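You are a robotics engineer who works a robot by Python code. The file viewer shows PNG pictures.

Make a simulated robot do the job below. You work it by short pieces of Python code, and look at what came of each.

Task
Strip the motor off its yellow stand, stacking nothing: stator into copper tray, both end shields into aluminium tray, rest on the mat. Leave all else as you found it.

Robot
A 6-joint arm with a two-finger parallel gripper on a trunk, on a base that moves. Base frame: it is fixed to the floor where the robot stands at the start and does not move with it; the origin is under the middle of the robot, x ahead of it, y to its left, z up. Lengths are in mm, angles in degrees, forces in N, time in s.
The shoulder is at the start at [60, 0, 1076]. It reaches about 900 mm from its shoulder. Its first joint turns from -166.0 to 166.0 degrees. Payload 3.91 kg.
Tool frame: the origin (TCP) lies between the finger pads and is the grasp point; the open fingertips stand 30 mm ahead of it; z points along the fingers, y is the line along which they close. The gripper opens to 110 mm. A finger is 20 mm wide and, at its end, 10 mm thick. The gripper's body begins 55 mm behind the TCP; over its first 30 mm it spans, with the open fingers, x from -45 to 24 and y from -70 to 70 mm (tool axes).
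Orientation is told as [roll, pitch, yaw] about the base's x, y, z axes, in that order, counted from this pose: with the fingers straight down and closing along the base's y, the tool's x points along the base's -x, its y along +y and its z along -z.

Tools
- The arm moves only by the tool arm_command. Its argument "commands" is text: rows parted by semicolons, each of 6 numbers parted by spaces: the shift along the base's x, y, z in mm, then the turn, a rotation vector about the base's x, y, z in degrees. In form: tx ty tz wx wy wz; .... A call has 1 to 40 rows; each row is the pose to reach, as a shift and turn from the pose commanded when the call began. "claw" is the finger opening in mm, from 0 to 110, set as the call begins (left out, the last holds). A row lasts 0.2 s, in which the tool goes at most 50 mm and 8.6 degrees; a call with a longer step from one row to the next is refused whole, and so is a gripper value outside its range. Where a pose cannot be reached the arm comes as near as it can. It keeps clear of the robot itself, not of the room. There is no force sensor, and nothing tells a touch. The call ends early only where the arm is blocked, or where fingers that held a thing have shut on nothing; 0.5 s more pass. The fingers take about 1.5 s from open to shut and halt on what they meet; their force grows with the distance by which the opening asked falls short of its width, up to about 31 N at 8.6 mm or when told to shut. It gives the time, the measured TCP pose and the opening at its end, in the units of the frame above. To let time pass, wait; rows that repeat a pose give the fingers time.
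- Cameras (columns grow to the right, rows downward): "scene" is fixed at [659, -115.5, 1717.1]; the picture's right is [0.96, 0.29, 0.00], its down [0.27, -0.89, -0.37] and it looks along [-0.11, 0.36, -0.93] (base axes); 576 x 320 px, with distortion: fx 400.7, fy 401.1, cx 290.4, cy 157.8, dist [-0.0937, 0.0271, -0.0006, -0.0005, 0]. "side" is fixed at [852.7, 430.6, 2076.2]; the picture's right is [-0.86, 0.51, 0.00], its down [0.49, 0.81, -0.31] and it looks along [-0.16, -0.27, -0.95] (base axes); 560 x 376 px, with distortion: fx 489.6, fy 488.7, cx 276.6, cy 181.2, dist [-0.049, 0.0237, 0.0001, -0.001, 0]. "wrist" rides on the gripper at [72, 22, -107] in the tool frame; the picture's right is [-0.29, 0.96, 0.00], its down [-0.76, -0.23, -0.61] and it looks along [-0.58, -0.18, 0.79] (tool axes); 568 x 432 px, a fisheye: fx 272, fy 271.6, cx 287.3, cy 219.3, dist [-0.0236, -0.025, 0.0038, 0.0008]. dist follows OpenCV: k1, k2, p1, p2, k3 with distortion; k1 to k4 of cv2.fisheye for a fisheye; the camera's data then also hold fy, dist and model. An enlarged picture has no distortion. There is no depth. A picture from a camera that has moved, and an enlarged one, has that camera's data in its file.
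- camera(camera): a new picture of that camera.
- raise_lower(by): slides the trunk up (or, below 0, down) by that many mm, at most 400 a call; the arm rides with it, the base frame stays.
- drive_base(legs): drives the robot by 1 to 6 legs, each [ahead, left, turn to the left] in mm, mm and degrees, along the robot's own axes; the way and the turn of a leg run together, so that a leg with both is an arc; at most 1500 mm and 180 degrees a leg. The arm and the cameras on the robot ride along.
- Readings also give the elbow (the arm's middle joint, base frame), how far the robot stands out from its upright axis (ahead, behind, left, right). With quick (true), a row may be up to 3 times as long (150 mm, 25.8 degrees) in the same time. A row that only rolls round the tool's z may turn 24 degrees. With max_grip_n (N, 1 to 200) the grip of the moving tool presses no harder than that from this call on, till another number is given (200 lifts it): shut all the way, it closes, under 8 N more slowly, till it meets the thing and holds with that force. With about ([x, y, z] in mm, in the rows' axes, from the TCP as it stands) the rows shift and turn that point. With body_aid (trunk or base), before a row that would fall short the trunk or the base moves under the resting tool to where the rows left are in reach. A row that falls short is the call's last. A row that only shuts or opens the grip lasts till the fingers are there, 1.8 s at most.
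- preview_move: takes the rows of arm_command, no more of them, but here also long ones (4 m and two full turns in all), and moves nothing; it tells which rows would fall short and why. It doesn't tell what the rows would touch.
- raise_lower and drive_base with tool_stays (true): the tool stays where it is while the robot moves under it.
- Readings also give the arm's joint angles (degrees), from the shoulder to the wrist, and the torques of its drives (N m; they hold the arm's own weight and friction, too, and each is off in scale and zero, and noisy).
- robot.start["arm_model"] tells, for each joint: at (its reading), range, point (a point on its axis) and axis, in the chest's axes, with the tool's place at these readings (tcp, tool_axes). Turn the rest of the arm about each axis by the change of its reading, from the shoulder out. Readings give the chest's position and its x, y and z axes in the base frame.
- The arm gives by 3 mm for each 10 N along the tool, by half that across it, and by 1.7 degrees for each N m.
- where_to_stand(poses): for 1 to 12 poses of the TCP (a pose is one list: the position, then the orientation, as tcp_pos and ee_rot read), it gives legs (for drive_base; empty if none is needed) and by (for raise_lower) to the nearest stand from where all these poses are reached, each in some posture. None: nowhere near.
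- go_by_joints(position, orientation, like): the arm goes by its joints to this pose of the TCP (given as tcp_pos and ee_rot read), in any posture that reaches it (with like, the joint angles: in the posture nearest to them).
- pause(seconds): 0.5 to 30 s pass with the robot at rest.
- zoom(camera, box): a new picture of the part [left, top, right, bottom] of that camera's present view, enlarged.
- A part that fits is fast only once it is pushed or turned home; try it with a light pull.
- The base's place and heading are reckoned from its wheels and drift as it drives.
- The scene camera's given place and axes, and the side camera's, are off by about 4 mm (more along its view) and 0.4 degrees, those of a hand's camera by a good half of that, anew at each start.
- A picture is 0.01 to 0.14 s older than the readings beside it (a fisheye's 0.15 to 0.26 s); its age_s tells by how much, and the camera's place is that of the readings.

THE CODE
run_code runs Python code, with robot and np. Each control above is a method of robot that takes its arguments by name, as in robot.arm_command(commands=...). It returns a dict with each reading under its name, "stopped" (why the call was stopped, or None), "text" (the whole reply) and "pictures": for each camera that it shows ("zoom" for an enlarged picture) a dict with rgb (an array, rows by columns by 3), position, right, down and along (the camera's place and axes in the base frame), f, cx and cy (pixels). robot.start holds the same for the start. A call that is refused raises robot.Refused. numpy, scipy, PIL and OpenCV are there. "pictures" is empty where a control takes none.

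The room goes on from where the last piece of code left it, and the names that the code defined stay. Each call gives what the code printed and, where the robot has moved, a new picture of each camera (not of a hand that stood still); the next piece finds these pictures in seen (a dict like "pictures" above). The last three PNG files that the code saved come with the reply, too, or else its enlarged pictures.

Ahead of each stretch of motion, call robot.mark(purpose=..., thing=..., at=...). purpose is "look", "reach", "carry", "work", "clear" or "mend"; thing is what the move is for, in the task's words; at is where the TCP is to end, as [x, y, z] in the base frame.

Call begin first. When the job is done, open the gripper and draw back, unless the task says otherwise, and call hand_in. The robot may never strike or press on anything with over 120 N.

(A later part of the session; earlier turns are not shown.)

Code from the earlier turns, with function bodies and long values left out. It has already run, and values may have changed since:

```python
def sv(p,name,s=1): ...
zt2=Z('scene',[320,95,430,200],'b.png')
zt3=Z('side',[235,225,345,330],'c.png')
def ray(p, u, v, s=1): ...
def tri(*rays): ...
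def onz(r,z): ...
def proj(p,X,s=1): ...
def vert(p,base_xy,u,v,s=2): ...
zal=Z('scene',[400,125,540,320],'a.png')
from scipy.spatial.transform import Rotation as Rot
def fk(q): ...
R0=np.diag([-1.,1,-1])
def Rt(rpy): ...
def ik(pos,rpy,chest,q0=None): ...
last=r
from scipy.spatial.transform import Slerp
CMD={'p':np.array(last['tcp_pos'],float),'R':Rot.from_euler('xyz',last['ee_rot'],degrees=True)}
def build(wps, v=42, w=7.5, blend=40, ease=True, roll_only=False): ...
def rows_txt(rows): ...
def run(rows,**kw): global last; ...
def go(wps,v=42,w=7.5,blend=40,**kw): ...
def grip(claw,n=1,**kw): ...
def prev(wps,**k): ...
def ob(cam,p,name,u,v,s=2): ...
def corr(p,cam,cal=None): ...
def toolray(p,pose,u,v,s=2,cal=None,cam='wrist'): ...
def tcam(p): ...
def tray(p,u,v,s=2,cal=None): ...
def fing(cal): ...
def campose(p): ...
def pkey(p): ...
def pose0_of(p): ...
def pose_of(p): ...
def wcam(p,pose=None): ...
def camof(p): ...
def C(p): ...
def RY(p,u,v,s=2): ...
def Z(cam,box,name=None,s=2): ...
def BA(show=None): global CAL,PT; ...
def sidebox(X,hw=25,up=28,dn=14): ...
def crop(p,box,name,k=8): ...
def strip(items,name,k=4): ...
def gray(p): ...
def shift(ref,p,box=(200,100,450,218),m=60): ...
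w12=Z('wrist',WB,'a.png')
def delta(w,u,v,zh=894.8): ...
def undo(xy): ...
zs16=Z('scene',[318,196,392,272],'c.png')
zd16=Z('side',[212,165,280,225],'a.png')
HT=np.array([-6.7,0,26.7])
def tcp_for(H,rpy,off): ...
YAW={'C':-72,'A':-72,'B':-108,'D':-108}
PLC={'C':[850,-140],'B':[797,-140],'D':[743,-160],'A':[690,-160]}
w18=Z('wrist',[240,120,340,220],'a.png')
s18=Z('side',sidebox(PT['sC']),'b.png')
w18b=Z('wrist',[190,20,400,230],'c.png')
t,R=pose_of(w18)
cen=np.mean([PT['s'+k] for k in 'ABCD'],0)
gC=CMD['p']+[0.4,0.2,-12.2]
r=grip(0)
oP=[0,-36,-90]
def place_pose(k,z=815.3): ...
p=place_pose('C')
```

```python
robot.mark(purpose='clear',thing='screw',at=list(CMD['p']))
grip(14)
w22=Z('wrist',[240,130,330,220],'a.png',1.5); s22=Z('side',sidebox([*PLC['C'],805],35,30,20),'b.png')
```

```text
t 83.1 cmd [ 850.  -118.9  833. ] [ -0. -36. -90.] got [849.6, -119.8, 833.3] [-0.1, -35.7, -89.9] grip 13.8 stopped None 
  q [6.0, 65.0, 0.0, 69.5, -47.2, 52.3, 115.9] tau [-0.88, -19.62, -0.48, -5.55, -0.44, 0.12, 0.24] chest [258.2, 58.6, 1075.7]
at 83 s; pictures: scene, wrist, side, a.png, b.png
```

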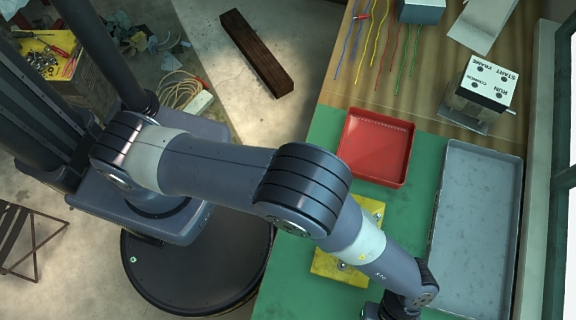

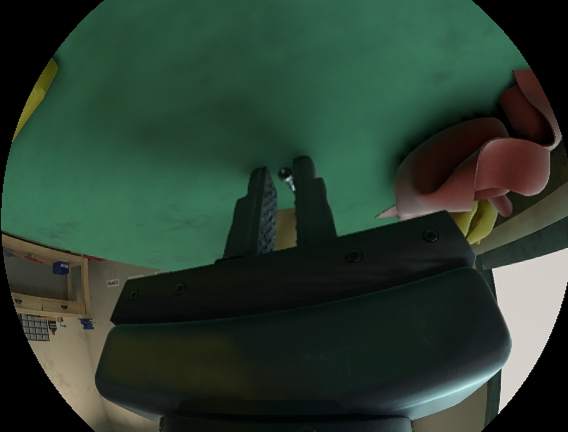

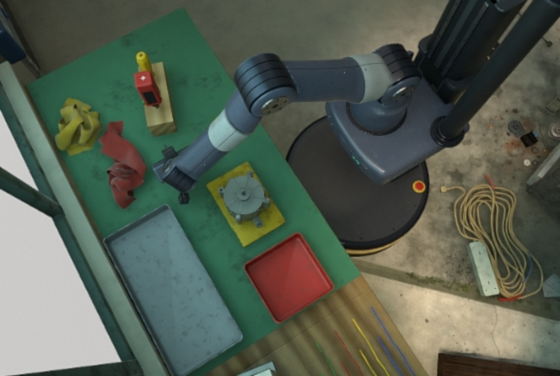

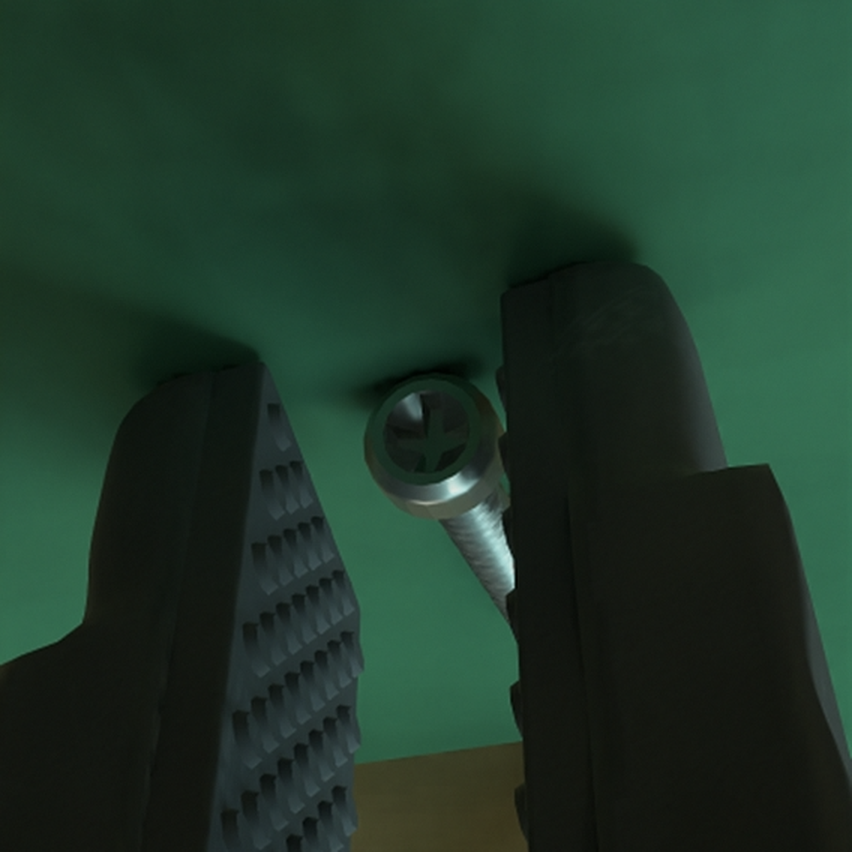

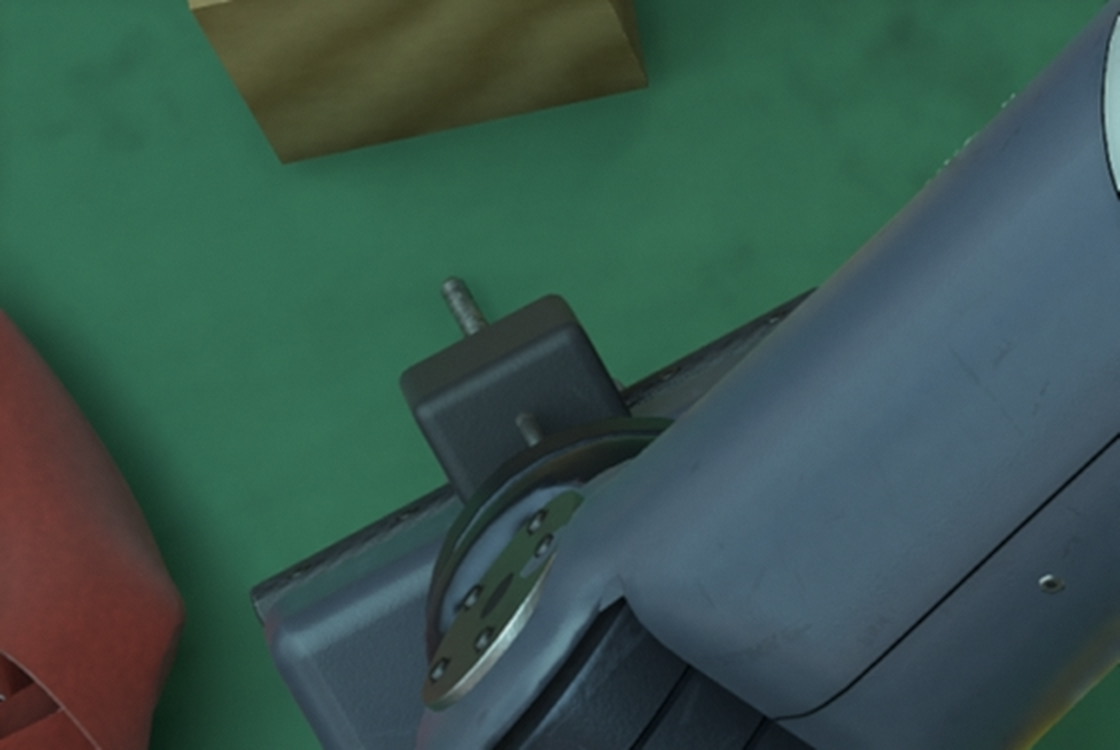

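```python
t,R=pose_of(w22); o,d=RY(w22,427,434,1.5); yy=(t+R@HT)[1]+3; print('head centre',o+d*(yy-o[1])/d[1],'corner',t+R@[10,0,30])
def boxpts(x0,x1,y0,y1,z0,z1,st=5):
    g=np.meshgrid(*[np.linspace(a,b,max(2,int((b-a)/st)+1)) for a,b in ((x0,x1),(y0,y1),(z0,z1))]); return np.c_[[a.ravel() for a in g]].T
BODY=np.r_[boxpts(-45,24,-70,70,-110,-55,8),boxpts(50,95,0,45,-135,-92,8),boxpts(-50,50,-50,50,-260,-110,15)]
OBST={'motor':('c',739,87,68,901),'shaft':('c',739,87,6,936),'driver':('c',818,-259,32,1027),'ydrv':('c',791,-341,17,998),'block':('c',818,-259,62,871),'mat':('c',850,0,900,802),
      'al':('b',918,1108,-12,384,843),'cu':('b',660,830,230,402,843)}
def sd(P,o):
    if o[0]=='c': dx=np.hypot(P[:,0]-o[1],P[:,1]-o[2])-o[3]; dz=P[:,2]-o[4]
    else: dx=np.maximum.reduce([o[1]-P[:,0],P[:,0]-o[2],o[3]-P[:,1],P[:,1]-o[4]]); dz=P[:,2]-o[5]
    return np.where((dx>0)&(dz>0),np.hypot(dx,dz),np.maximum(dx,dz)).min()
def clear(rows,op=22,extra=None):
    F=np.r_[boxpts(-10,10,op/2,op/2+14,-55,30),boxpts(-10,10,-op/2-14,-op/2,-55,30)]
    out={}
    for nm,P in [('body',BODY),('fing',F)]+([('load',extra)] if extra is not None else []):
        out[nm]={k:int(min(sd(P@(R.as_matrix()@R0).T+p,o) for p,R in rows)) for k,o in OBST.items()}
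    print(len(rows),out); return min(min(v.values()) for v in out.values())
def pregrasp(k,h=12):
    o=[0,40,YAW[k]]; return tcp_for(PT['u'+k]-[0,0,2.3],o,HT)+[0.7,-0.2,-0.9+h],o
def to_screw(k):
    p,o=pregrasp(k); c=CMD['p']
    mid=np.r_[(0.65*c+0.35*p)[:2],950]; om=Slerp([0,1],Rot.concatenate([CMD['R'],Rot.from_euler('xyz',o,degrees=True)]))(0.4)
    rows=build([(c+[0,0,22],None),(mid,om),(p+[0,0,48],o),(p,o)],v=[25,44,44,22],w=8.2,blend=30)
    if clear(rows[:-1])>4:
        robot.mark(purpose='reach',thing='screw',at=list(p)); run(rows,claw=22)
to_screw('B')
w23=Z('wrist',[240,120,340,220],'a.png'); s23=Z('side',[150,110,290,250],'b.png')
```

```text
head centre [ 849.7 -137.6  807.1] corner [ 849.4 -129.   803.3]
13 {'body': {'motor': 45, 'shaft': 29, 'driver': 104, 'ydrv': 201, 'block': 87, 'mat': 62, 'al': 31, 'cu': 188}, 'fing': {'motor': 12, 'shaft': 22, 'driver': 82, 'ydrv': 182, 'block': 52, 'mat': 13, 'al': 73, 'cu': 114}}
t 86.3 cmd [776.5 119.1 933.8] [  -0.   40. -108.] got [776.0, 119.7, 934.7] [0.0, 40.0, -107.9] grip 21.6 stopped None 
  q [8.5, 42.5, 0.0, 96.2, 55.9, 49.9, 58.3] tau [-0.76, -14.99, -0.62, -4.88, 0.58, 0.16, 0.22] chest [257.9, 58.7, 1075.7]
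at 86 s; pictures: scene, wrist, side, a.png, b.png
```

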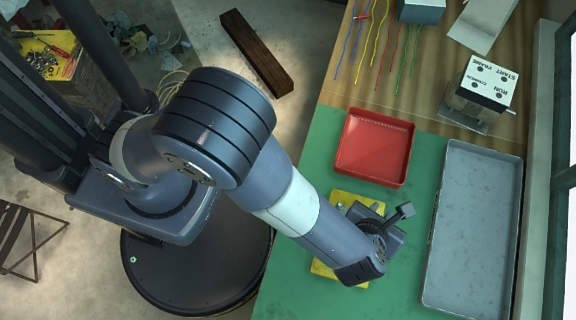

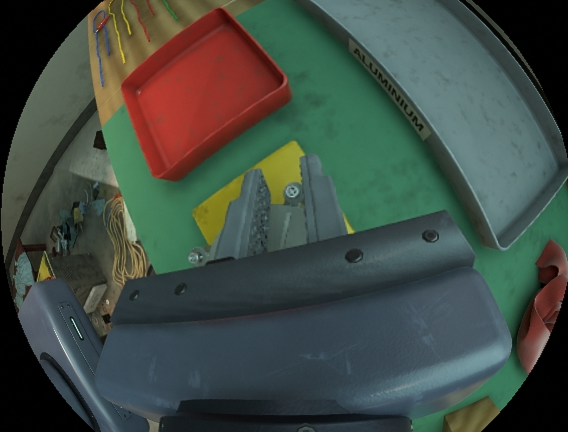

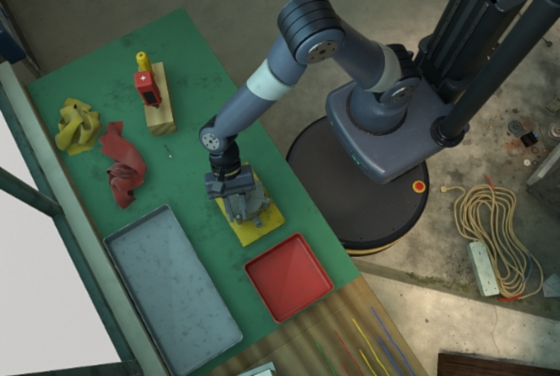

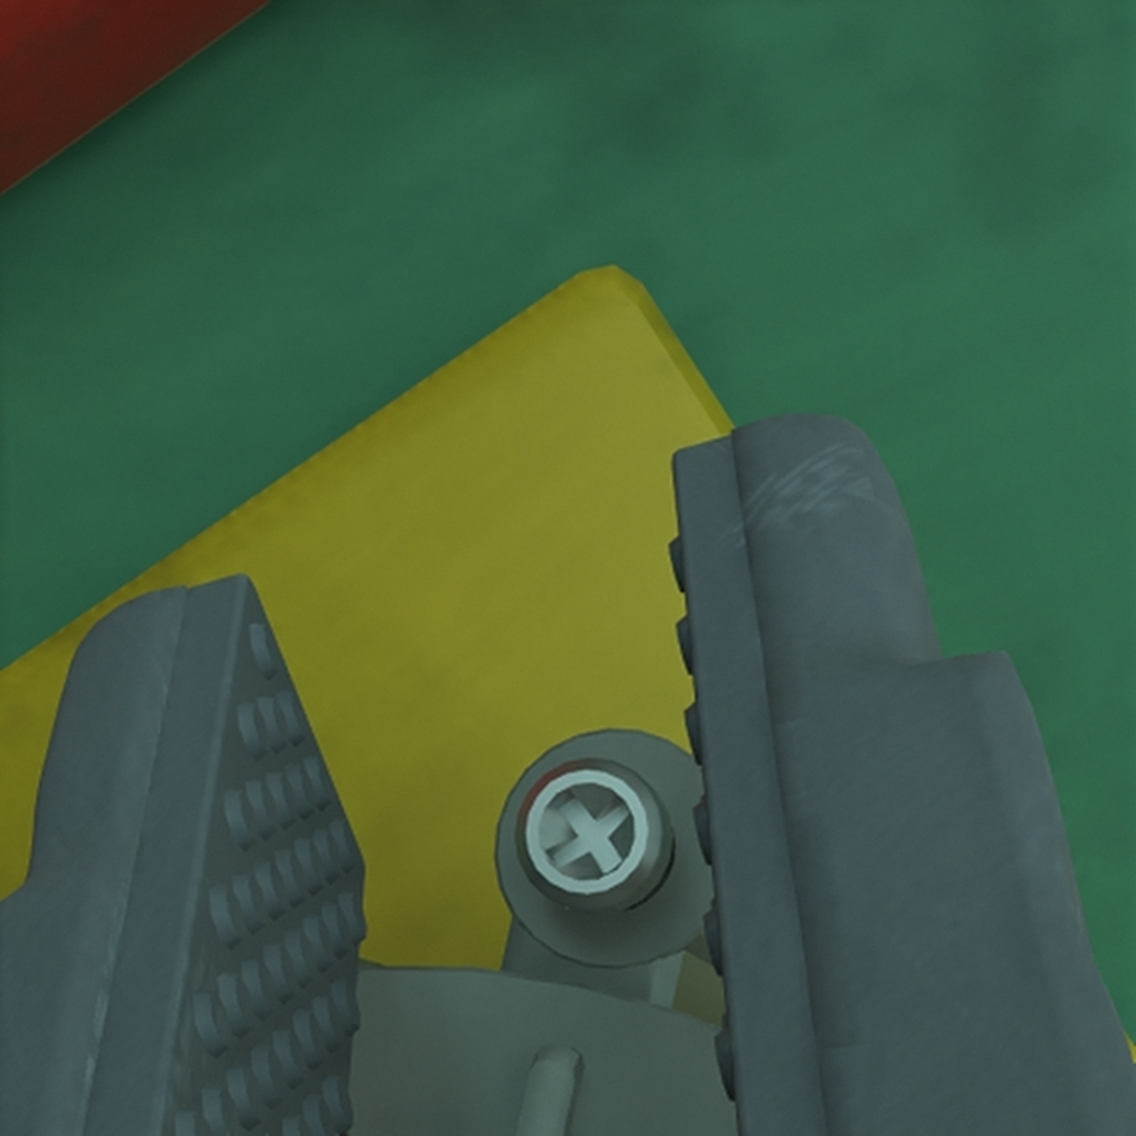

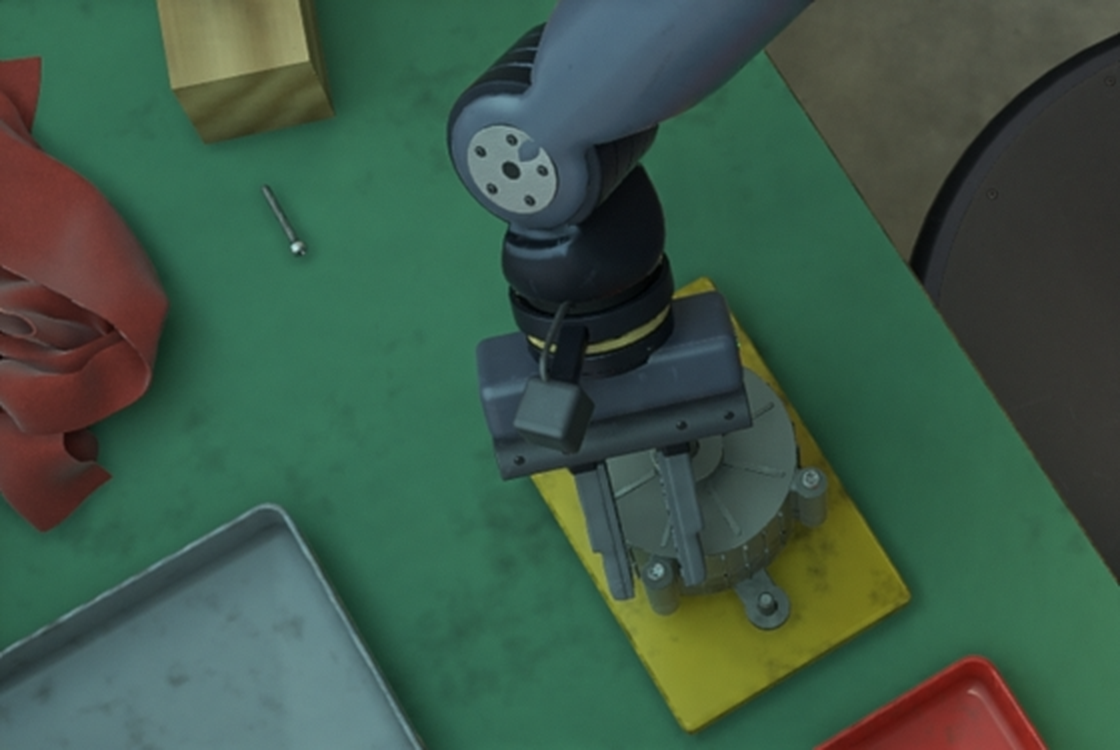

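```python
SCREW=np.array([HT+s*np.array([-np.sin(np.radians(40)),0,np.cos(np.radians(40))]) for s in np.linspace(0,45,10)])
def take(k,w,u,v):
    t,R=pose_of(w); X=onz(RY(w,u,v),900.2); d=X-[0,0,2.3]-(t+R@HT); print('d',d)
    g=CMD['p']+d; robot.mark(purpose='reach',thing='screw',at=list(g)); go([(g,None)],v=7)
    r=grip(0)
    if not 5<r['grip_width']<11.5: return False
    p=place_pose(k,815.4); om=Slerp([0,1],Rot.concatenate([CMD['R'],Rot.from_euler('xyz',oP,degrees=True)]))
    wps=[(g+[0.5,0,64],None)]; v=[16]
    if g[1]>80: wps.append(([0.5*(g[0]+p[0]),-10,960],om(0.5))); v.append(44)
    wps+=[(p+[0,0,25],oP),(p,oP)]; v+=[44,10]
    rows=build(wps,v=v,w=8.2,blend=14); clear(rows[5:],8,SCREW)
    robot.mark(purpose='carry',thing='screw',at=list(p)); r=run(rows)
    if r['stopped'] or r['grip_width']<5: return False
    robot.mark(purpose='clear',thing='screw',at=list(p)); grip(14); return True
if take('B',w23,587,831): to_screw('D')
w24=Z('wrist',[240,120,340,220],'a.png'); s24=Z('side',[150,110,290,250],'b.png')
```

```text
d [  0.4  -0.6 -11.7]
t 87.1 cmd [776.9 118.4 922.1] [  -0.   40. -108.] got [775.3, 118.0, 924.8] [0.0, 40.0, -107.9] grip 21.6 stopped None 
  q [8.6, 44.0, 0.0, 96.1, 56.9, 49.1, 56.7] tau [-0.54, -14.7, -0.69, -4.84, 0.54, 0.16, 0.21] chest [257.9, 58.7, 1075.7]
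t 87.9 cmd [776.9 118.4 922.1] [  -0.   40. -108.] got [775.7, 119.1, 923.0] [0.0, 39.8, -108.0] grip 7.8 stopped None 
  q [8.6, 44.1, 0.0, 96.2, 56.9, 49.1, 56.6] tau [-0.75, -15.06, -0.52, -4.84, 0.53, 0.25, 0.25] chest [257.9, 58.7, 1075.7]
12 {'body': {'motor': 8, 'shaft': 51, 'driver': 104, 'ydrv': 201, 'block': 81, 'mat': 49, 'al': 58, 'cu': 197}, 'fing': {'motor': 33, 'shaft': 22, 'driver': 82, 'ydrv': 179, 'block': 52, 'mat': 0, 'al': 103, 'cu': 171}, 'load': {'motor': 1, 'shaft': 39, 'driver': 46, 'ydrv': 140, 'block': 16, 'mat': 2, 'al': 123, 'cu': 173}}
t 91.7 cmd [ 797.  -118.9  833.1] [ -0. -36. -90.] got [797.4, -119.0, 834.8] [0.0, -35.7, -90.1] grip 7.8 stopped None 
  q [6.7, 59.8, 0.0, 82.2, -52.5, 46.8, 123.3] tau [-0.23, -17.85, -0.5, -4.92, -0.29, 0.1, 0.19] chest [258.1, 58.6, 1075.7]
t 92.3 cmd [ 797.  -118.9  833.1] [ -0. -36. -90.] got [797.4, -119.2, 835.0] [-0.1, -35.7, -90.0] grip 13.6 stopped None 
  q [6.7, 59.8, 0.0, 82.1, -52.5, 46.8, 123.2] tau [-0.95, -18.41, -0.56, -4.66, -0.35, 0.19, 0.23] chest [258.1, 58.6, 1075.7]
13 {'body': {'motor': 8, 'shaft': 59, 'driver': 104, 'ydrv': 201, 'block': 87, 'mat': 62, 'al': 64, 'cu': 200}, 'fing': {'motor': 12, 'shaft': 32, 'driver': 82, 'ydrv': 179, 'block': 52, 'mat': 13, 'al': 96, 'cu': 183}}
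t 95.5 cmd [695.1  32.5 933.3] [  -0.   40. -108.] got [694.1, 32.7, 933.1] [0.1, 40.3, -107.9] grip 21.8 stopped None 
  q [24.3, 37.9, 0.0, 106.9, 52.3, 54.5, 44.5] tau [-0.5, -13.38, -0.63, -4.34, 0.44, 0.26, 0.28] chest [257.7, 58.5, 1075.7]
at 96 s; pictures: scene, wrist, side, a.png, b.png
```

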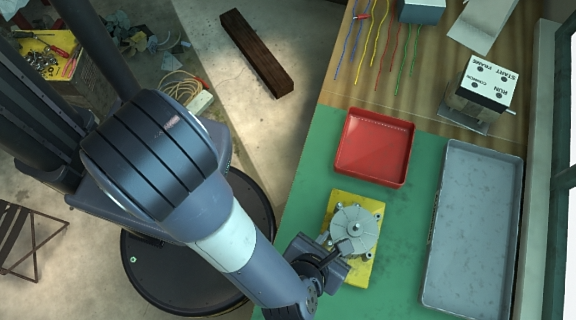

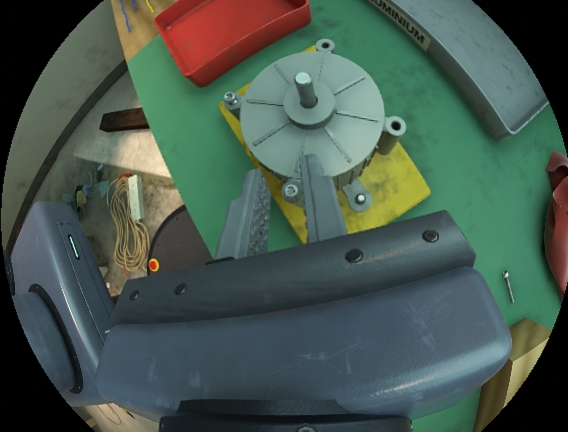

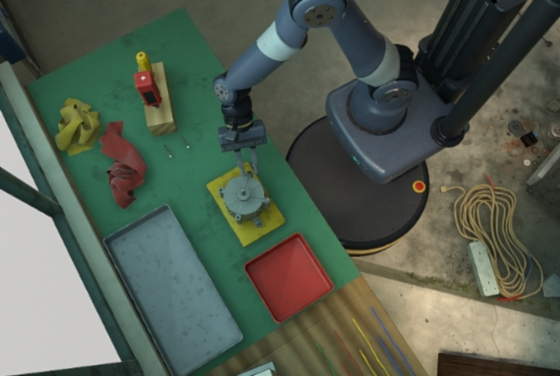

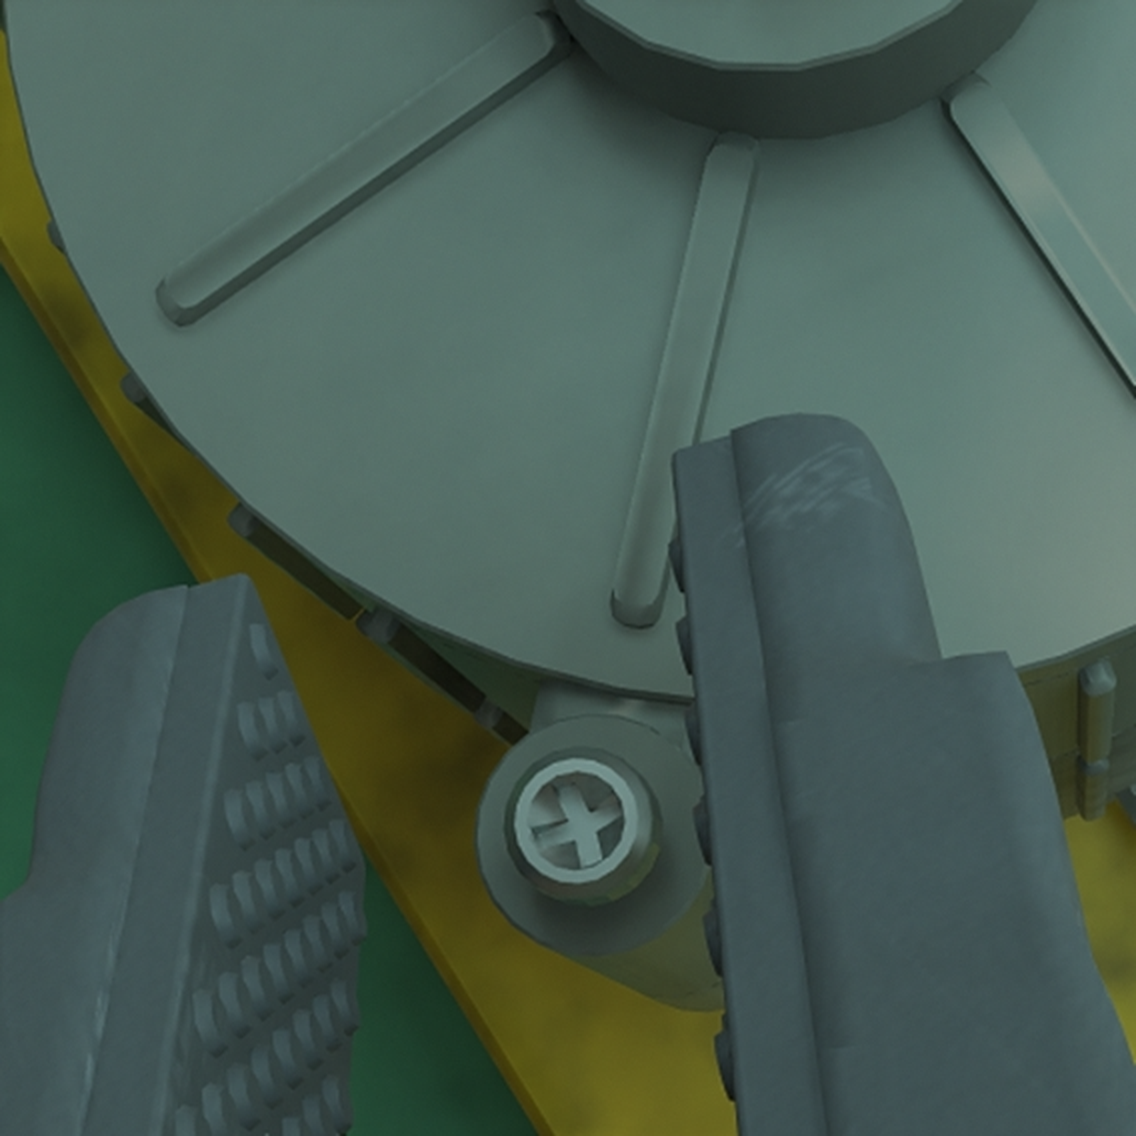

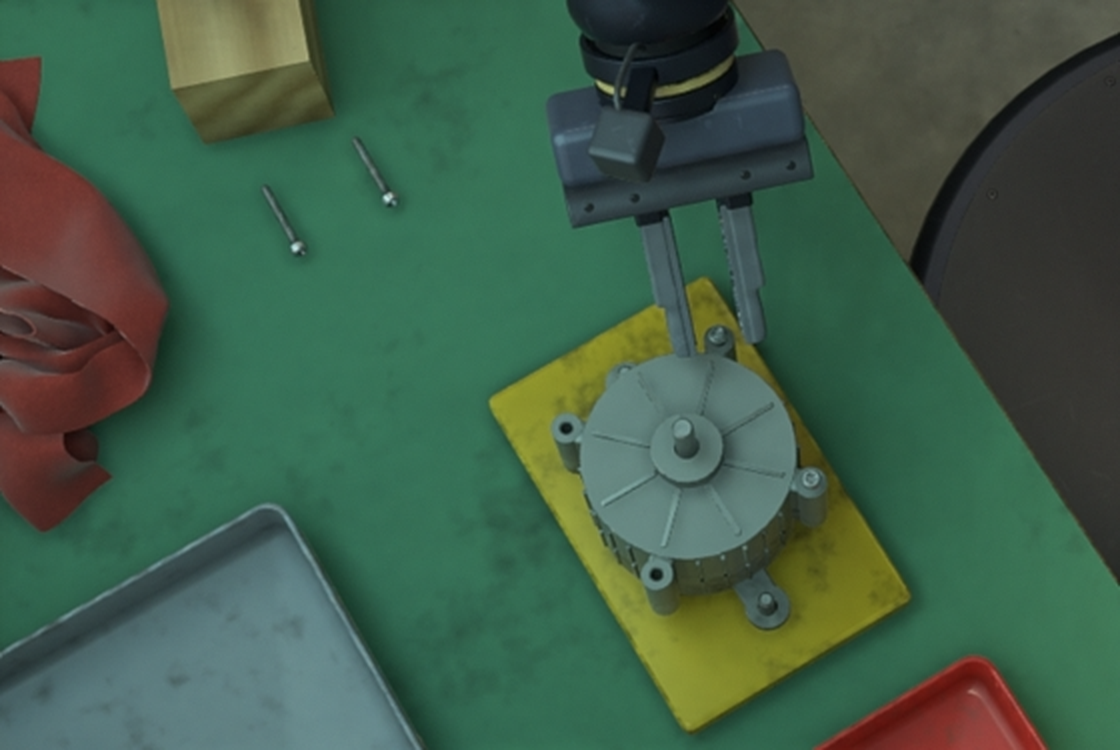

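```python
PLC['D']=[745,-172]; PLC['A']=[695,-172]
if take('D',w24,575.5,820.5): to_screw('A')
w25=Z('wrist',[240,120,340,220],'a.png'); s25=Z('side',[150,100,290,250],'b.png')
```

```text
d [  0.3  -0.  -10.1]
t 96.2 cmd [695.4  32.5 923.2] [  -0.   40. -108.] got [694.3, 32.4, 925.0] [0.2, 40.4, -107.9] grip 21.8 stopped None 
  q [24.2, 39.4, 0.0, 106.9, 53.2, 53.5, 43.2] tau [-0.49, -13.43, -0.64, -3.92, 0.5, 0.31, 0.2] chest [257.7, 58.4, 1075.6]
t 97.0 cmd [695.4  32.5 923.2] [  -0.   40. -108.] got [694.5, 32.7, 924.6] [0.1, 40.4, -108.0] grip 8.0 stopped None 
  q [24.2, 39.5, 0.0, 106.8, 53.1, 53.5, 43.3] tau [-0.58, -13.29, -0.65, -5.05, 0.63, 0.24, 0.26] chest [256.7, 58.7, 1075.7]
12 {'body': {'motor': 13, 'shaft': 66, 'driver': 72, 'ydrv': 169, 'block': 53, 'mat': 49, 'al': 105, 'cu': 228}, 'fing': {'motor': 33, 'shaft': 65, 'driver': 67, 'ydrv': 149, 'block': 37, 'mat': 0, 'al': 155, 'cu': 226}, 'load': {'motor': 27, 'shaft': 81, 'driver': 52, 'ydrv': 116, 'block': 22, 'mat': 2, 'al': 173, 'cu': 240}}
t 100.7 cmd [ 745.  -150.9  833.1] [ -0. -36. -90.] got [743.9, -151.9, 834.0] [0.2, -35.9, -89.7] grip 7.7 stopped None 
  q [11.7, 56.4, 0.0, 92.1, -61.1, 40.9, 128.9] tau [-0.51, -17.39, -0.6, -3.93, -0.3, 0.14, 0.25] chest [257.2, 58.7, 1075.8]
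t 101.4 cmd [ 745.  -150.9  833.1] [ -0. -36. -90.] got [743.3, -151.7, 833.8] [0.1, -35.9, -89.7] grip 13.7 stopped None 
  q [11.7, 56.3, 0.0, 92.3, -61.1, 40.9, 129.0] tau [-0.38, -17.14, -0.5, -3.85, -0.2, 0.28, 0.23] chest [257.2, 58.7, 1075.8]
13 {'body': {'motor': 13, 'shaft': 30, 'driver': 72, 'ydrv': 169, 'block': 62, 'mat': 62, 'al': 108, 'cu': 189}, 'fing': {'motor': 12, 'shaft': 8, 'driver': 63, 'ydrv': 148, 'block': 33, 'mat': 13, 'al': 148, 'cu': 115}}
t 104.6 cmd [700.2 117.3 933.6] [  0.  40. -72.] got [700.3, 117.0, 934.1] [-0.1, 40.2, -72.0] grip 21.7 stopped None 
  q [8.8, 43.2, 0.0, 95.0, 38.3, 68.1, 39.8] tau [-0.99, -15.09, -0.81, -4.84, 0.49, 0.34, 0.27] chest [257.1, 58.9, 1075.8]
at 105 s; pictures: scene, wrist, side, a.png, b.png
```

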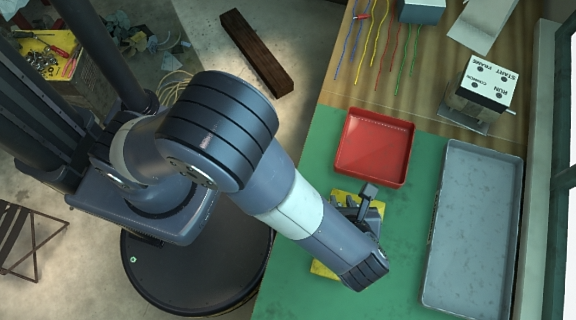

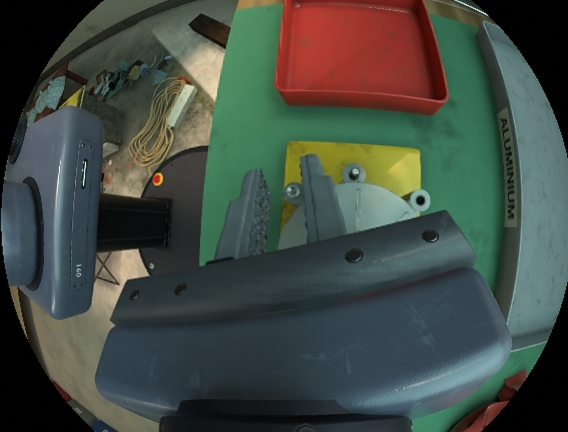

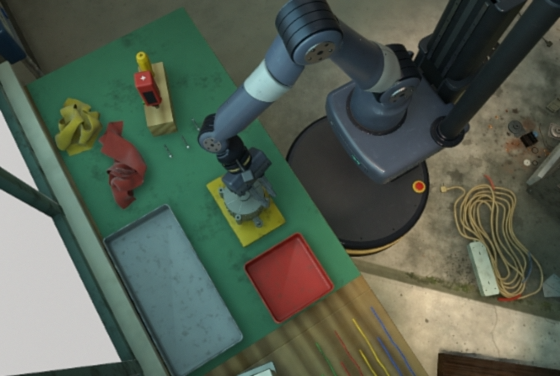

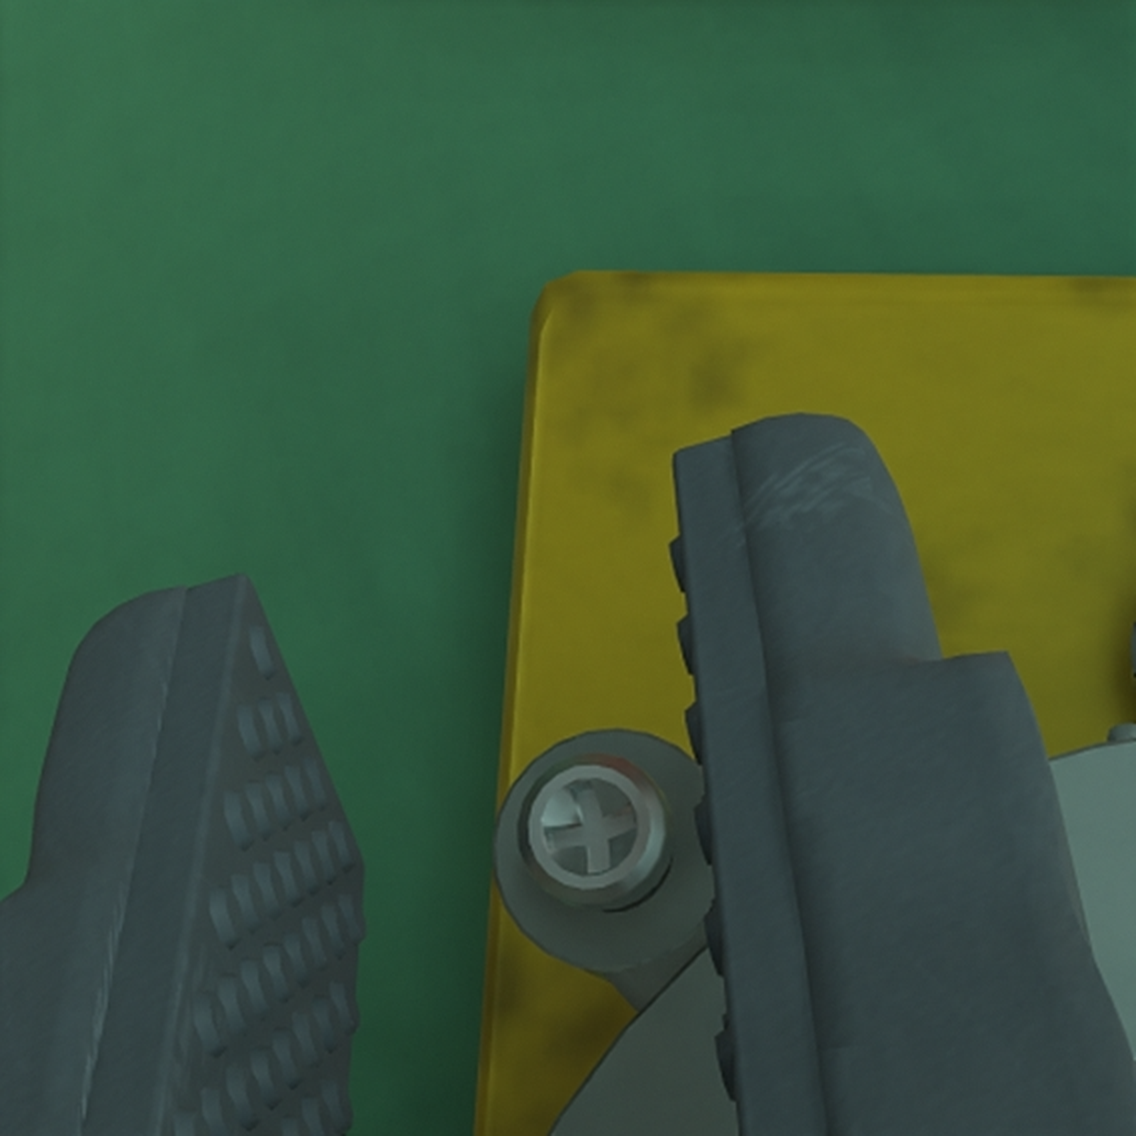

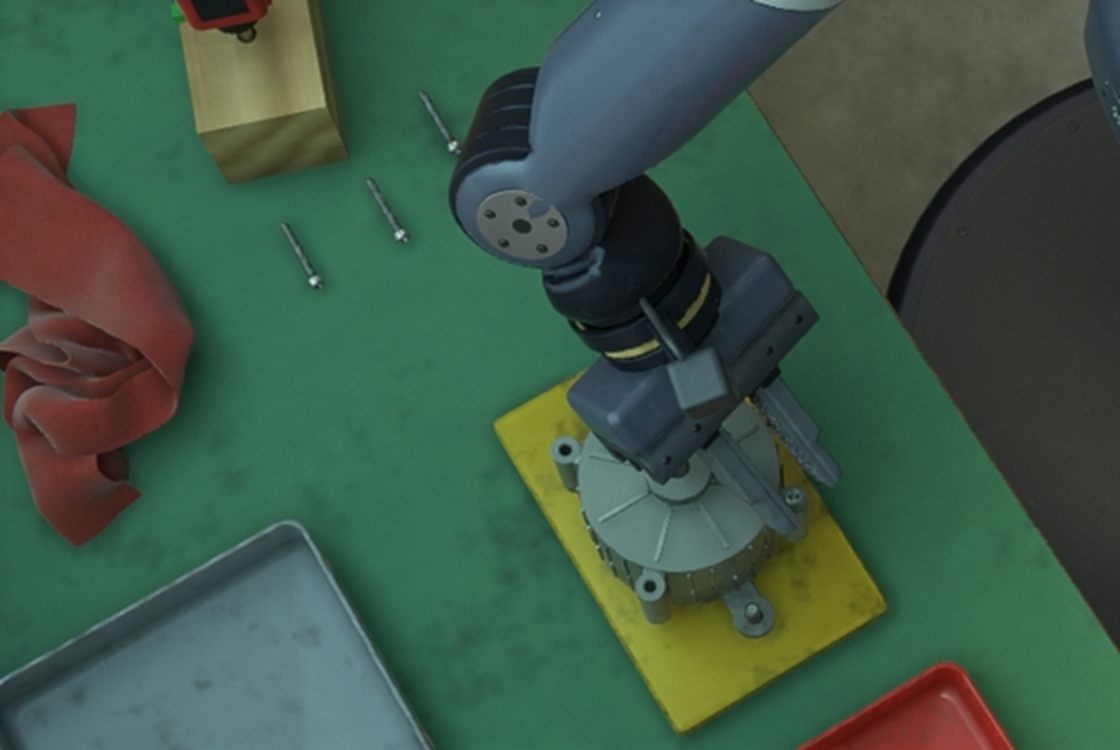

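```python
if take('A',w25,589,827):
    c=CMD['p']; oV=[0,0,-90]; p=np.array([739.4,87.4,972])
    rows=build([(c+[0,0,22],None),([710,-60,950],[0,-18,-90]),([739.4,70,992],oV),(p,oV)],v=[25,44,44,22],w=8.2,blend=30)
    clear(rows,50)
    robot.mark(purpose='reach',thing='end shield',at=list(p)); run(rows,claw=50)
w26=Z('wrist',[180,50,390,260],'a.png'); s26=Z('side',[150,90,290,250],'b.png'); zal2=Z('side',[95,195,255,376],'c.png')
```

```text
d [  0.9  -0.1 -11.1]
t 105.5 cmd [701.1 117.2 922.5] [  0.  40. -72.] got [700.0, 117.1, 923.9] [0.0, 40.0, -72.0] grip 21.7 stopped None 
  q [8.8, 44.7, 0.0, 94.8, 38.6, 67.0, 38.9] tau [-0.87, -14.85, -0.72, -4.04, 0.55, 0.35, 0.17] chest [257.1, 58.9, 1075.8]
t 106.0 cmd [701.1 117.2 922.5] [  0.  40. -72.] got [700.0, 116.7, 924.4] [-0.1, 40.0, -72.1] grip 8.0 stopped None 
  q [8.8, 44.6, 0.0, 94.9, 38.5, 67.0, 38.9] tau [-0.88, -15.05, -0.59, -4.89, 0.53, 0.35, 0.24] chest [257.0, 58.9, 1075.8]
12 {'body': {'motor': 13, 'shaft': 52, 'driver': 84, 'ydrv': 170, 'block': 63, 'mat': 49, 'al': 154, 'cu': 226}, 'fing': {'motor': 32, 'shaft': 20, 'driver': 101, 'ydrv': 164, 'block': 71, 'mat': 0, 'al': 204, 'cu': 171}, 'load': {'motor': 1, 'shaft': 36, 'driver': 98, 'ydrv': 140, 'block': 68, 'mat': 2, 'al': 220, 'cu': 173}}
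t 109.8 cmd [ 695.  -150.9  833.1] [ -0. -36. -90.] got [694.4, -150.8, 834.2] [-0.3, -35.7, -89.7] grip 7.9 stopped None 
  q [13.2, 53.2, 0.0, 101.9, -69.1, 37.4, 137.6] tau [-0.98, -15.44, -0.65, -3.03, -0.27, 0.33, 0.27] chest [257.1, 58.7, 1075.8]
t 110.4 cmd [ 695.  -150.9  833.1] [ -0. -36. -90.] got [694.0, -150.9, 834.7] [-0.4, -35.7, -89.6] grip 14.0 stopped None 
  q [13.2, 53.2, 0.0, 102.0, -69.0, 37.4, 137.5] tau [-0.6, -15.54, -0.67, -3.32, -0.23, 0.31, 0.26] chest [257.1, 58.7, 1075.8]
10 {'body': {'motor': 13, 'shaft': 55, 'driver': 84, 'ydrv': 170, 'block': 71, 'mat': 62, 'al': 156, 'cu': 218}, 'fing': {'motor': 41, 'shaft': 19, 'driver': 85, 'ydrv': 157, 'block': 55, 'mat': 13, 'al': 171, 'cu': 165}}
t 113.5 cmd [739.4  87.4 972. ] [  0.   0. -90.] got [738.8, 86.0, 973.3] [-0.1, -0.1, -89.6] grip 49.8 stopped None 
  q [-4.0, 32.1, 0.0, 93.7, 0.0, 54.3, 93.5] tau [-0.37, -13.44, -0.64, -6.38, 0.07, -0.14, 0.22] chest [256.9, 59.1, 1075.8]
at 114 s; pictures: scene, wrist, side, a.png, b.png, c.png
```

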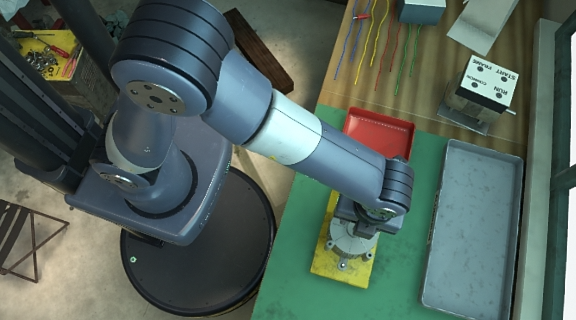

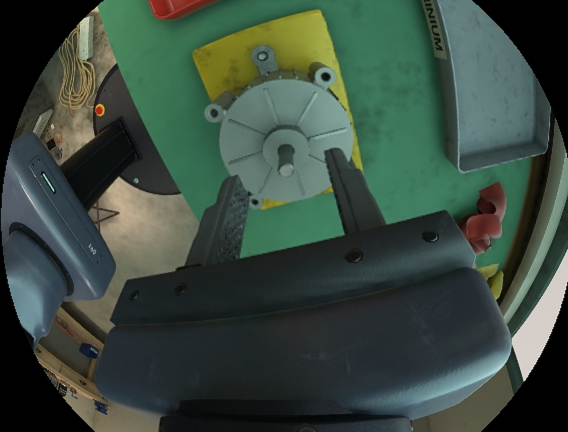

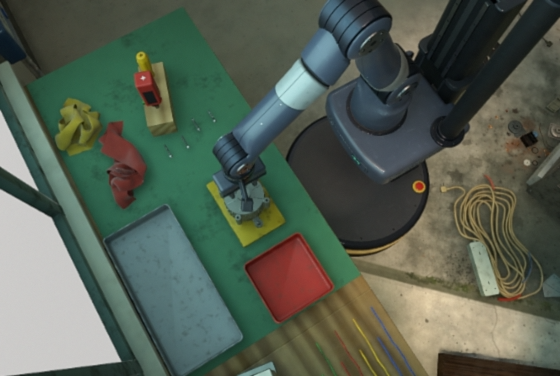

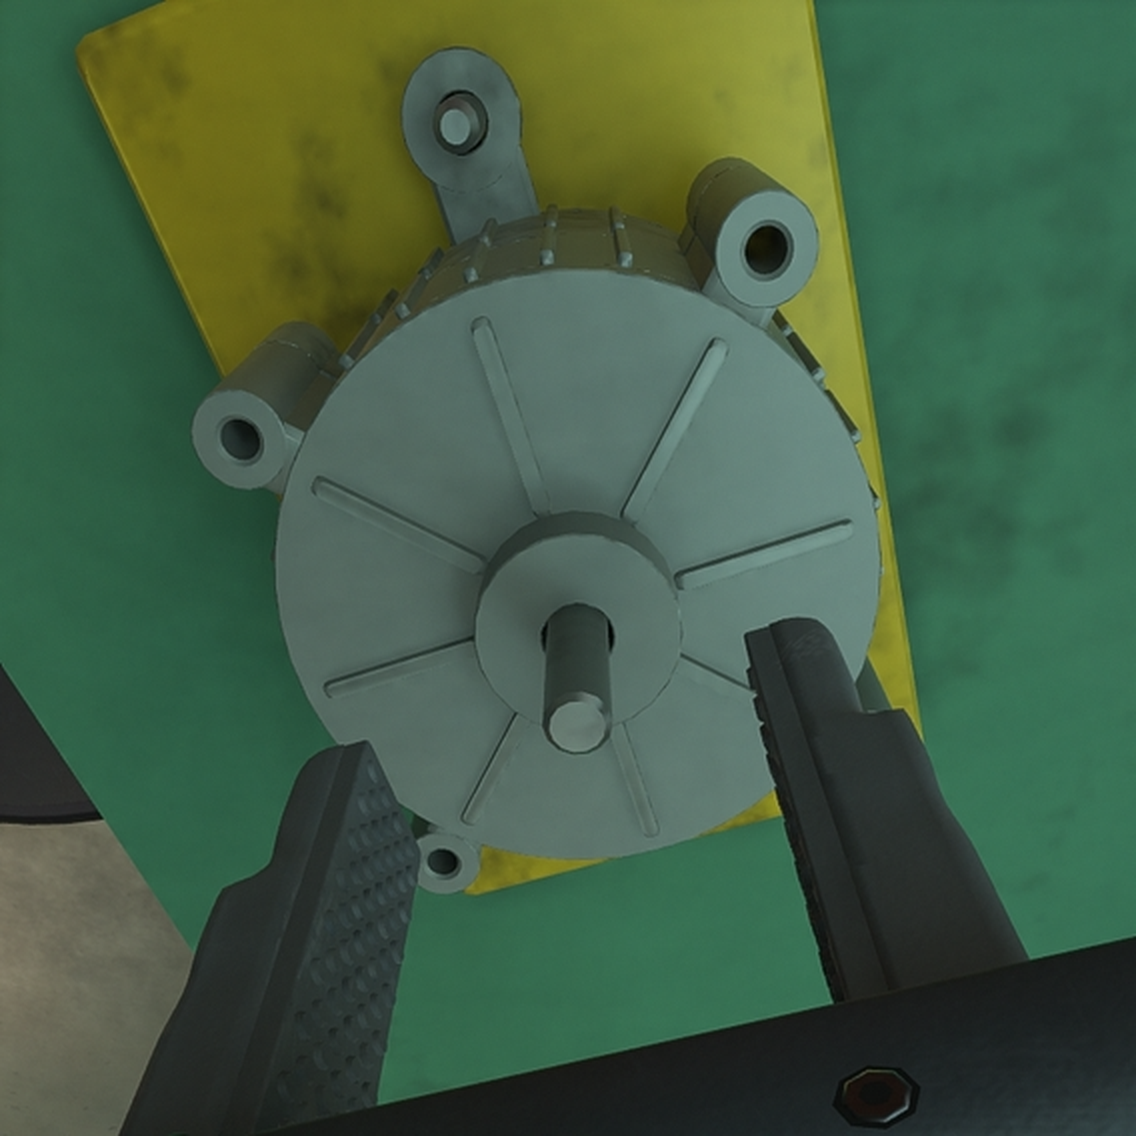

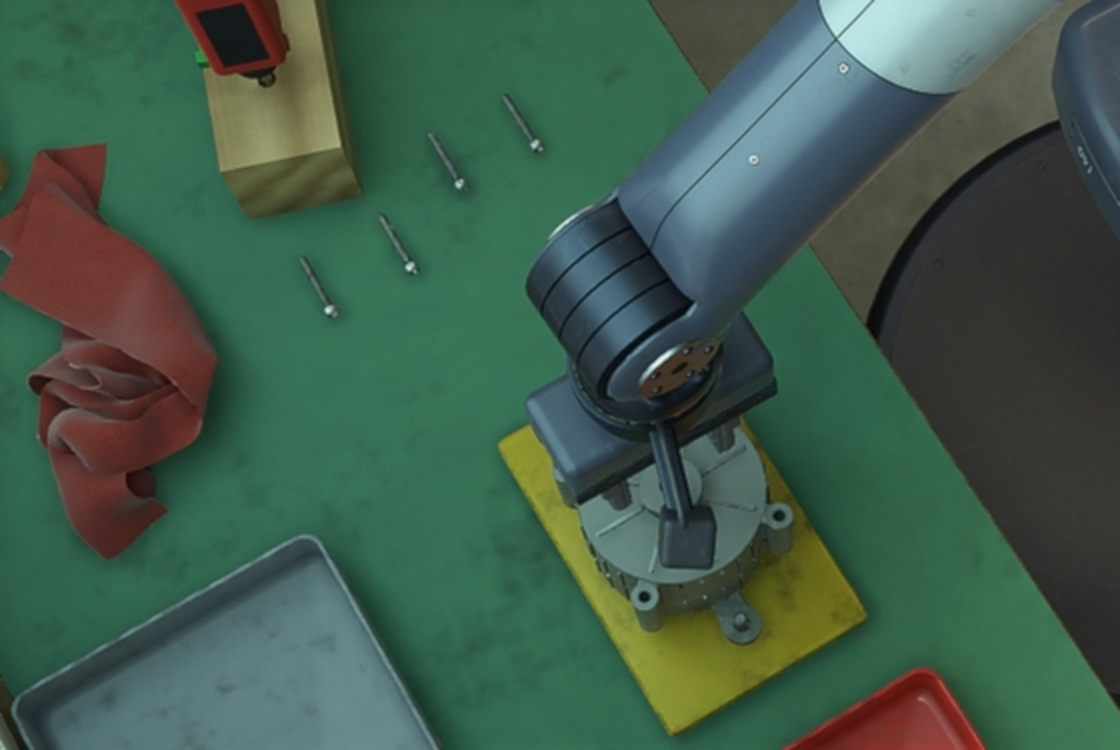

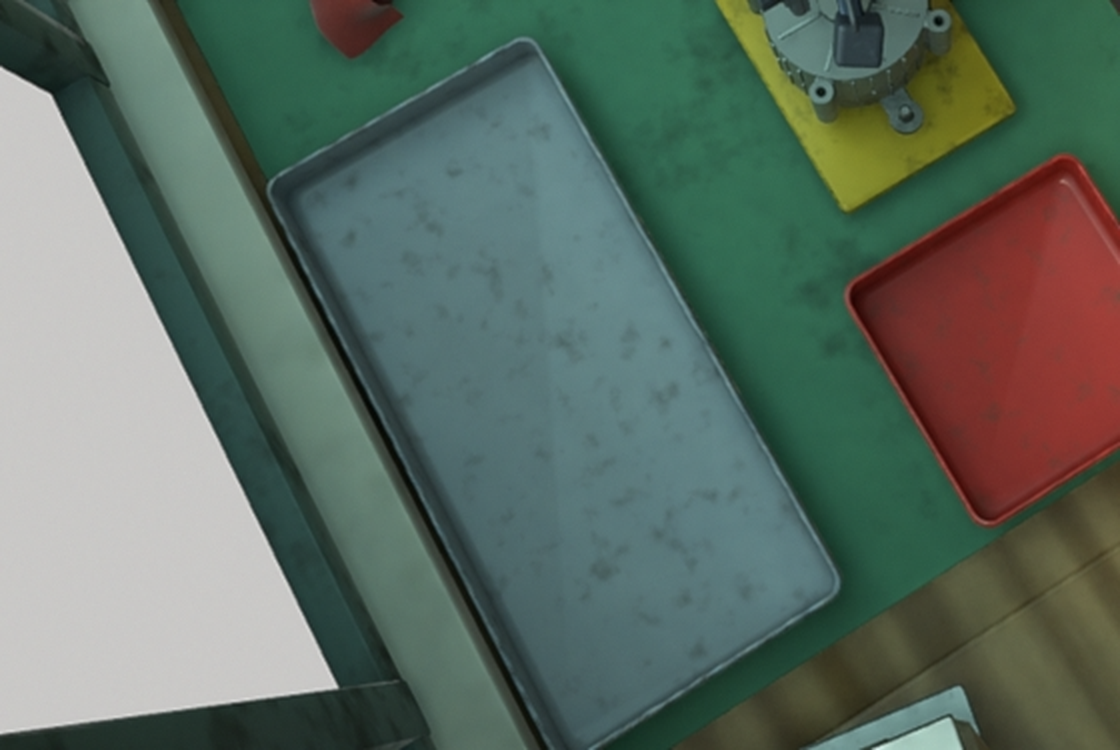

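```python
ob('wrist',w26,'shaft',577,725); ob('wrist',w26,'pin+',455,126)
BA(['shaft','pin+','pin-'])
t,R=pose_of(w26); print(t,CMD['p'],Rot.from_matrix(R@R0).as_euler('xyz',degrees=True))
print('boss',tri(RY(w26,578,633),RY(w18b,296,709)),tri(RY(w26,578,633),RY(zd16,531,356),RY(zs16,574,270)))
print('rib',tri(RY(w26,846,527),RY(w18b,582,730)))
for q in [(542,52),(700,330),(838,572),(510,41),(280,175),(828,602),(272,200),(500,645)]: print(q,onz(RY(zal2,*q),841))
print('rim',tri(RY(zal2,528,39),RY(zal,595,575)),tri(RY(zal2,839,590),RY(zal,680,48)))
print('cu',[tri(RY(zt2,*a),RY(zt3,*b))[0] for a,b in [((422,78),(868,440)),((815,175),(480,698)),((745,540),(233,292)),((329,432),(616,56))]])
# parting line on lug B, lug bottom
X=onz(RY(w26,767,247),891); c=C(w26); dirc=(c['position']-X)[:2]; dirc/=np.linalg.norm(dirc); print(X)
c=C(w12); X=onz(RY(w12,574,521),895.3); dirc=(c['position']-X)[:2]; dirc/=np.linalg.norm(dirc)
for v_ in (386,262,207): print(vert(c,X[:2]+7.25*dirc,572,v_))
ch=np.array(last['chest position'])
for p in [[988,58,880],[988,58,940],[986,205,860],[986,205,930]]: print(ik(np.array(p),[0,0,-90],ch,[0,60,0,40,0,70,90]))
```

```text
cal [[0.53, 1.23, -2.63, -0.01, 0.3, 0.11], [2.58, 1.76, 5.76, 0.0, -0.04, -0.64], [0.48, 3.14, 4.6, 0.23, 0.13, -0.35]]
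dp [[-0.06, -0.41, -0.41, 0.05, 0.03, 0.02], [0.08, 0.04, 0.1, -0.05, -0.01, 0.02], [0.38, 0.11, 0.04, 0.01, -0.05, 0.02], [-0.47, -0.92, -0.1, -0.04, -0.0, -0.03], [0.29, 0.33, 0.33, 0.03, -0.02, -0.03], [-0.36, 0.24, -0.09, 0.01, 0.03, 0.02], [0.02, 0.38, 0.3, 0.03, 0.0, -0.02], [0.07, -0.49, -0.01, -0.01, 0.01, 0.01], [-0.02, 0.38, -0.12, 0.02, -0.0, -0.0]]
bad []
shaft [738.8  87.2 935.6]
pin+ [737.3 155.  842.3]
pin- [739.6  19.1 842.5]
[738.3  87.3 973.3] [739.4  87.4 972. ] [ -0.2  -0.1 -89.7]
boss (array([739.1,  87.6, 905. ]), [0.028749411738313226, 0.028749411738400083]) (array([738.8,  87.4, 904.5]), [0.24553831757785197, 0.35868202151661716, 0.12072142768409087])
rib (array([784.4,  88.5, 894.8]), [0.06812547345656614, 0.06812547345680431])
(542, 52) [916.9   4.1 841. ]
(700, 330) [913.2 209.6 841. ]
(838, 572) [909.9 374.8 841. ]
(510, 41) [931.1 -12.7 841. ]
(280, 175) [1092.9   -7.9  841. ]
(828, 602) [923.2 386.4 841. ]
(272, 200) [1103.7    4.   841. ]
(500, 645) [1098.2  310.1  841. ]
rim (array([921. , -10.2, 835.1]), [0.0034319348373809742, 0.003431934837482835]) (array([914.2, 383.8, 837. ]), [0.4023687738651028, 0.40236877386495024])
cu [array([659.7, 392.4, 841. ]), array([821.1, 397.4, 841.3]), array([825.1, 235.3, 844.1]), array([664. , 231.3, 840.4])]
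[779.9 130.  891. ]
[773.7 134.9 891.1]
[773.7 135.  854.8]
[773.7 135.1 836.1]
(array([ 0. , 77.5, 24.5, -0.1, 78. , 90. ]), 0.0)
(array([ 0. , 73.3, 22.6, -0.1, 84.1, 90. ]), 0.0)
(array([-12.4,  83.4,  15.7,  -0. ,  80.9, 102.4]), 0.0)
(array([-12.4,  78.5,  13.8,  -0. ,  87.7, 102.4]), 0.0)
at 114 s; pictures: none, as the robot has not moved
```

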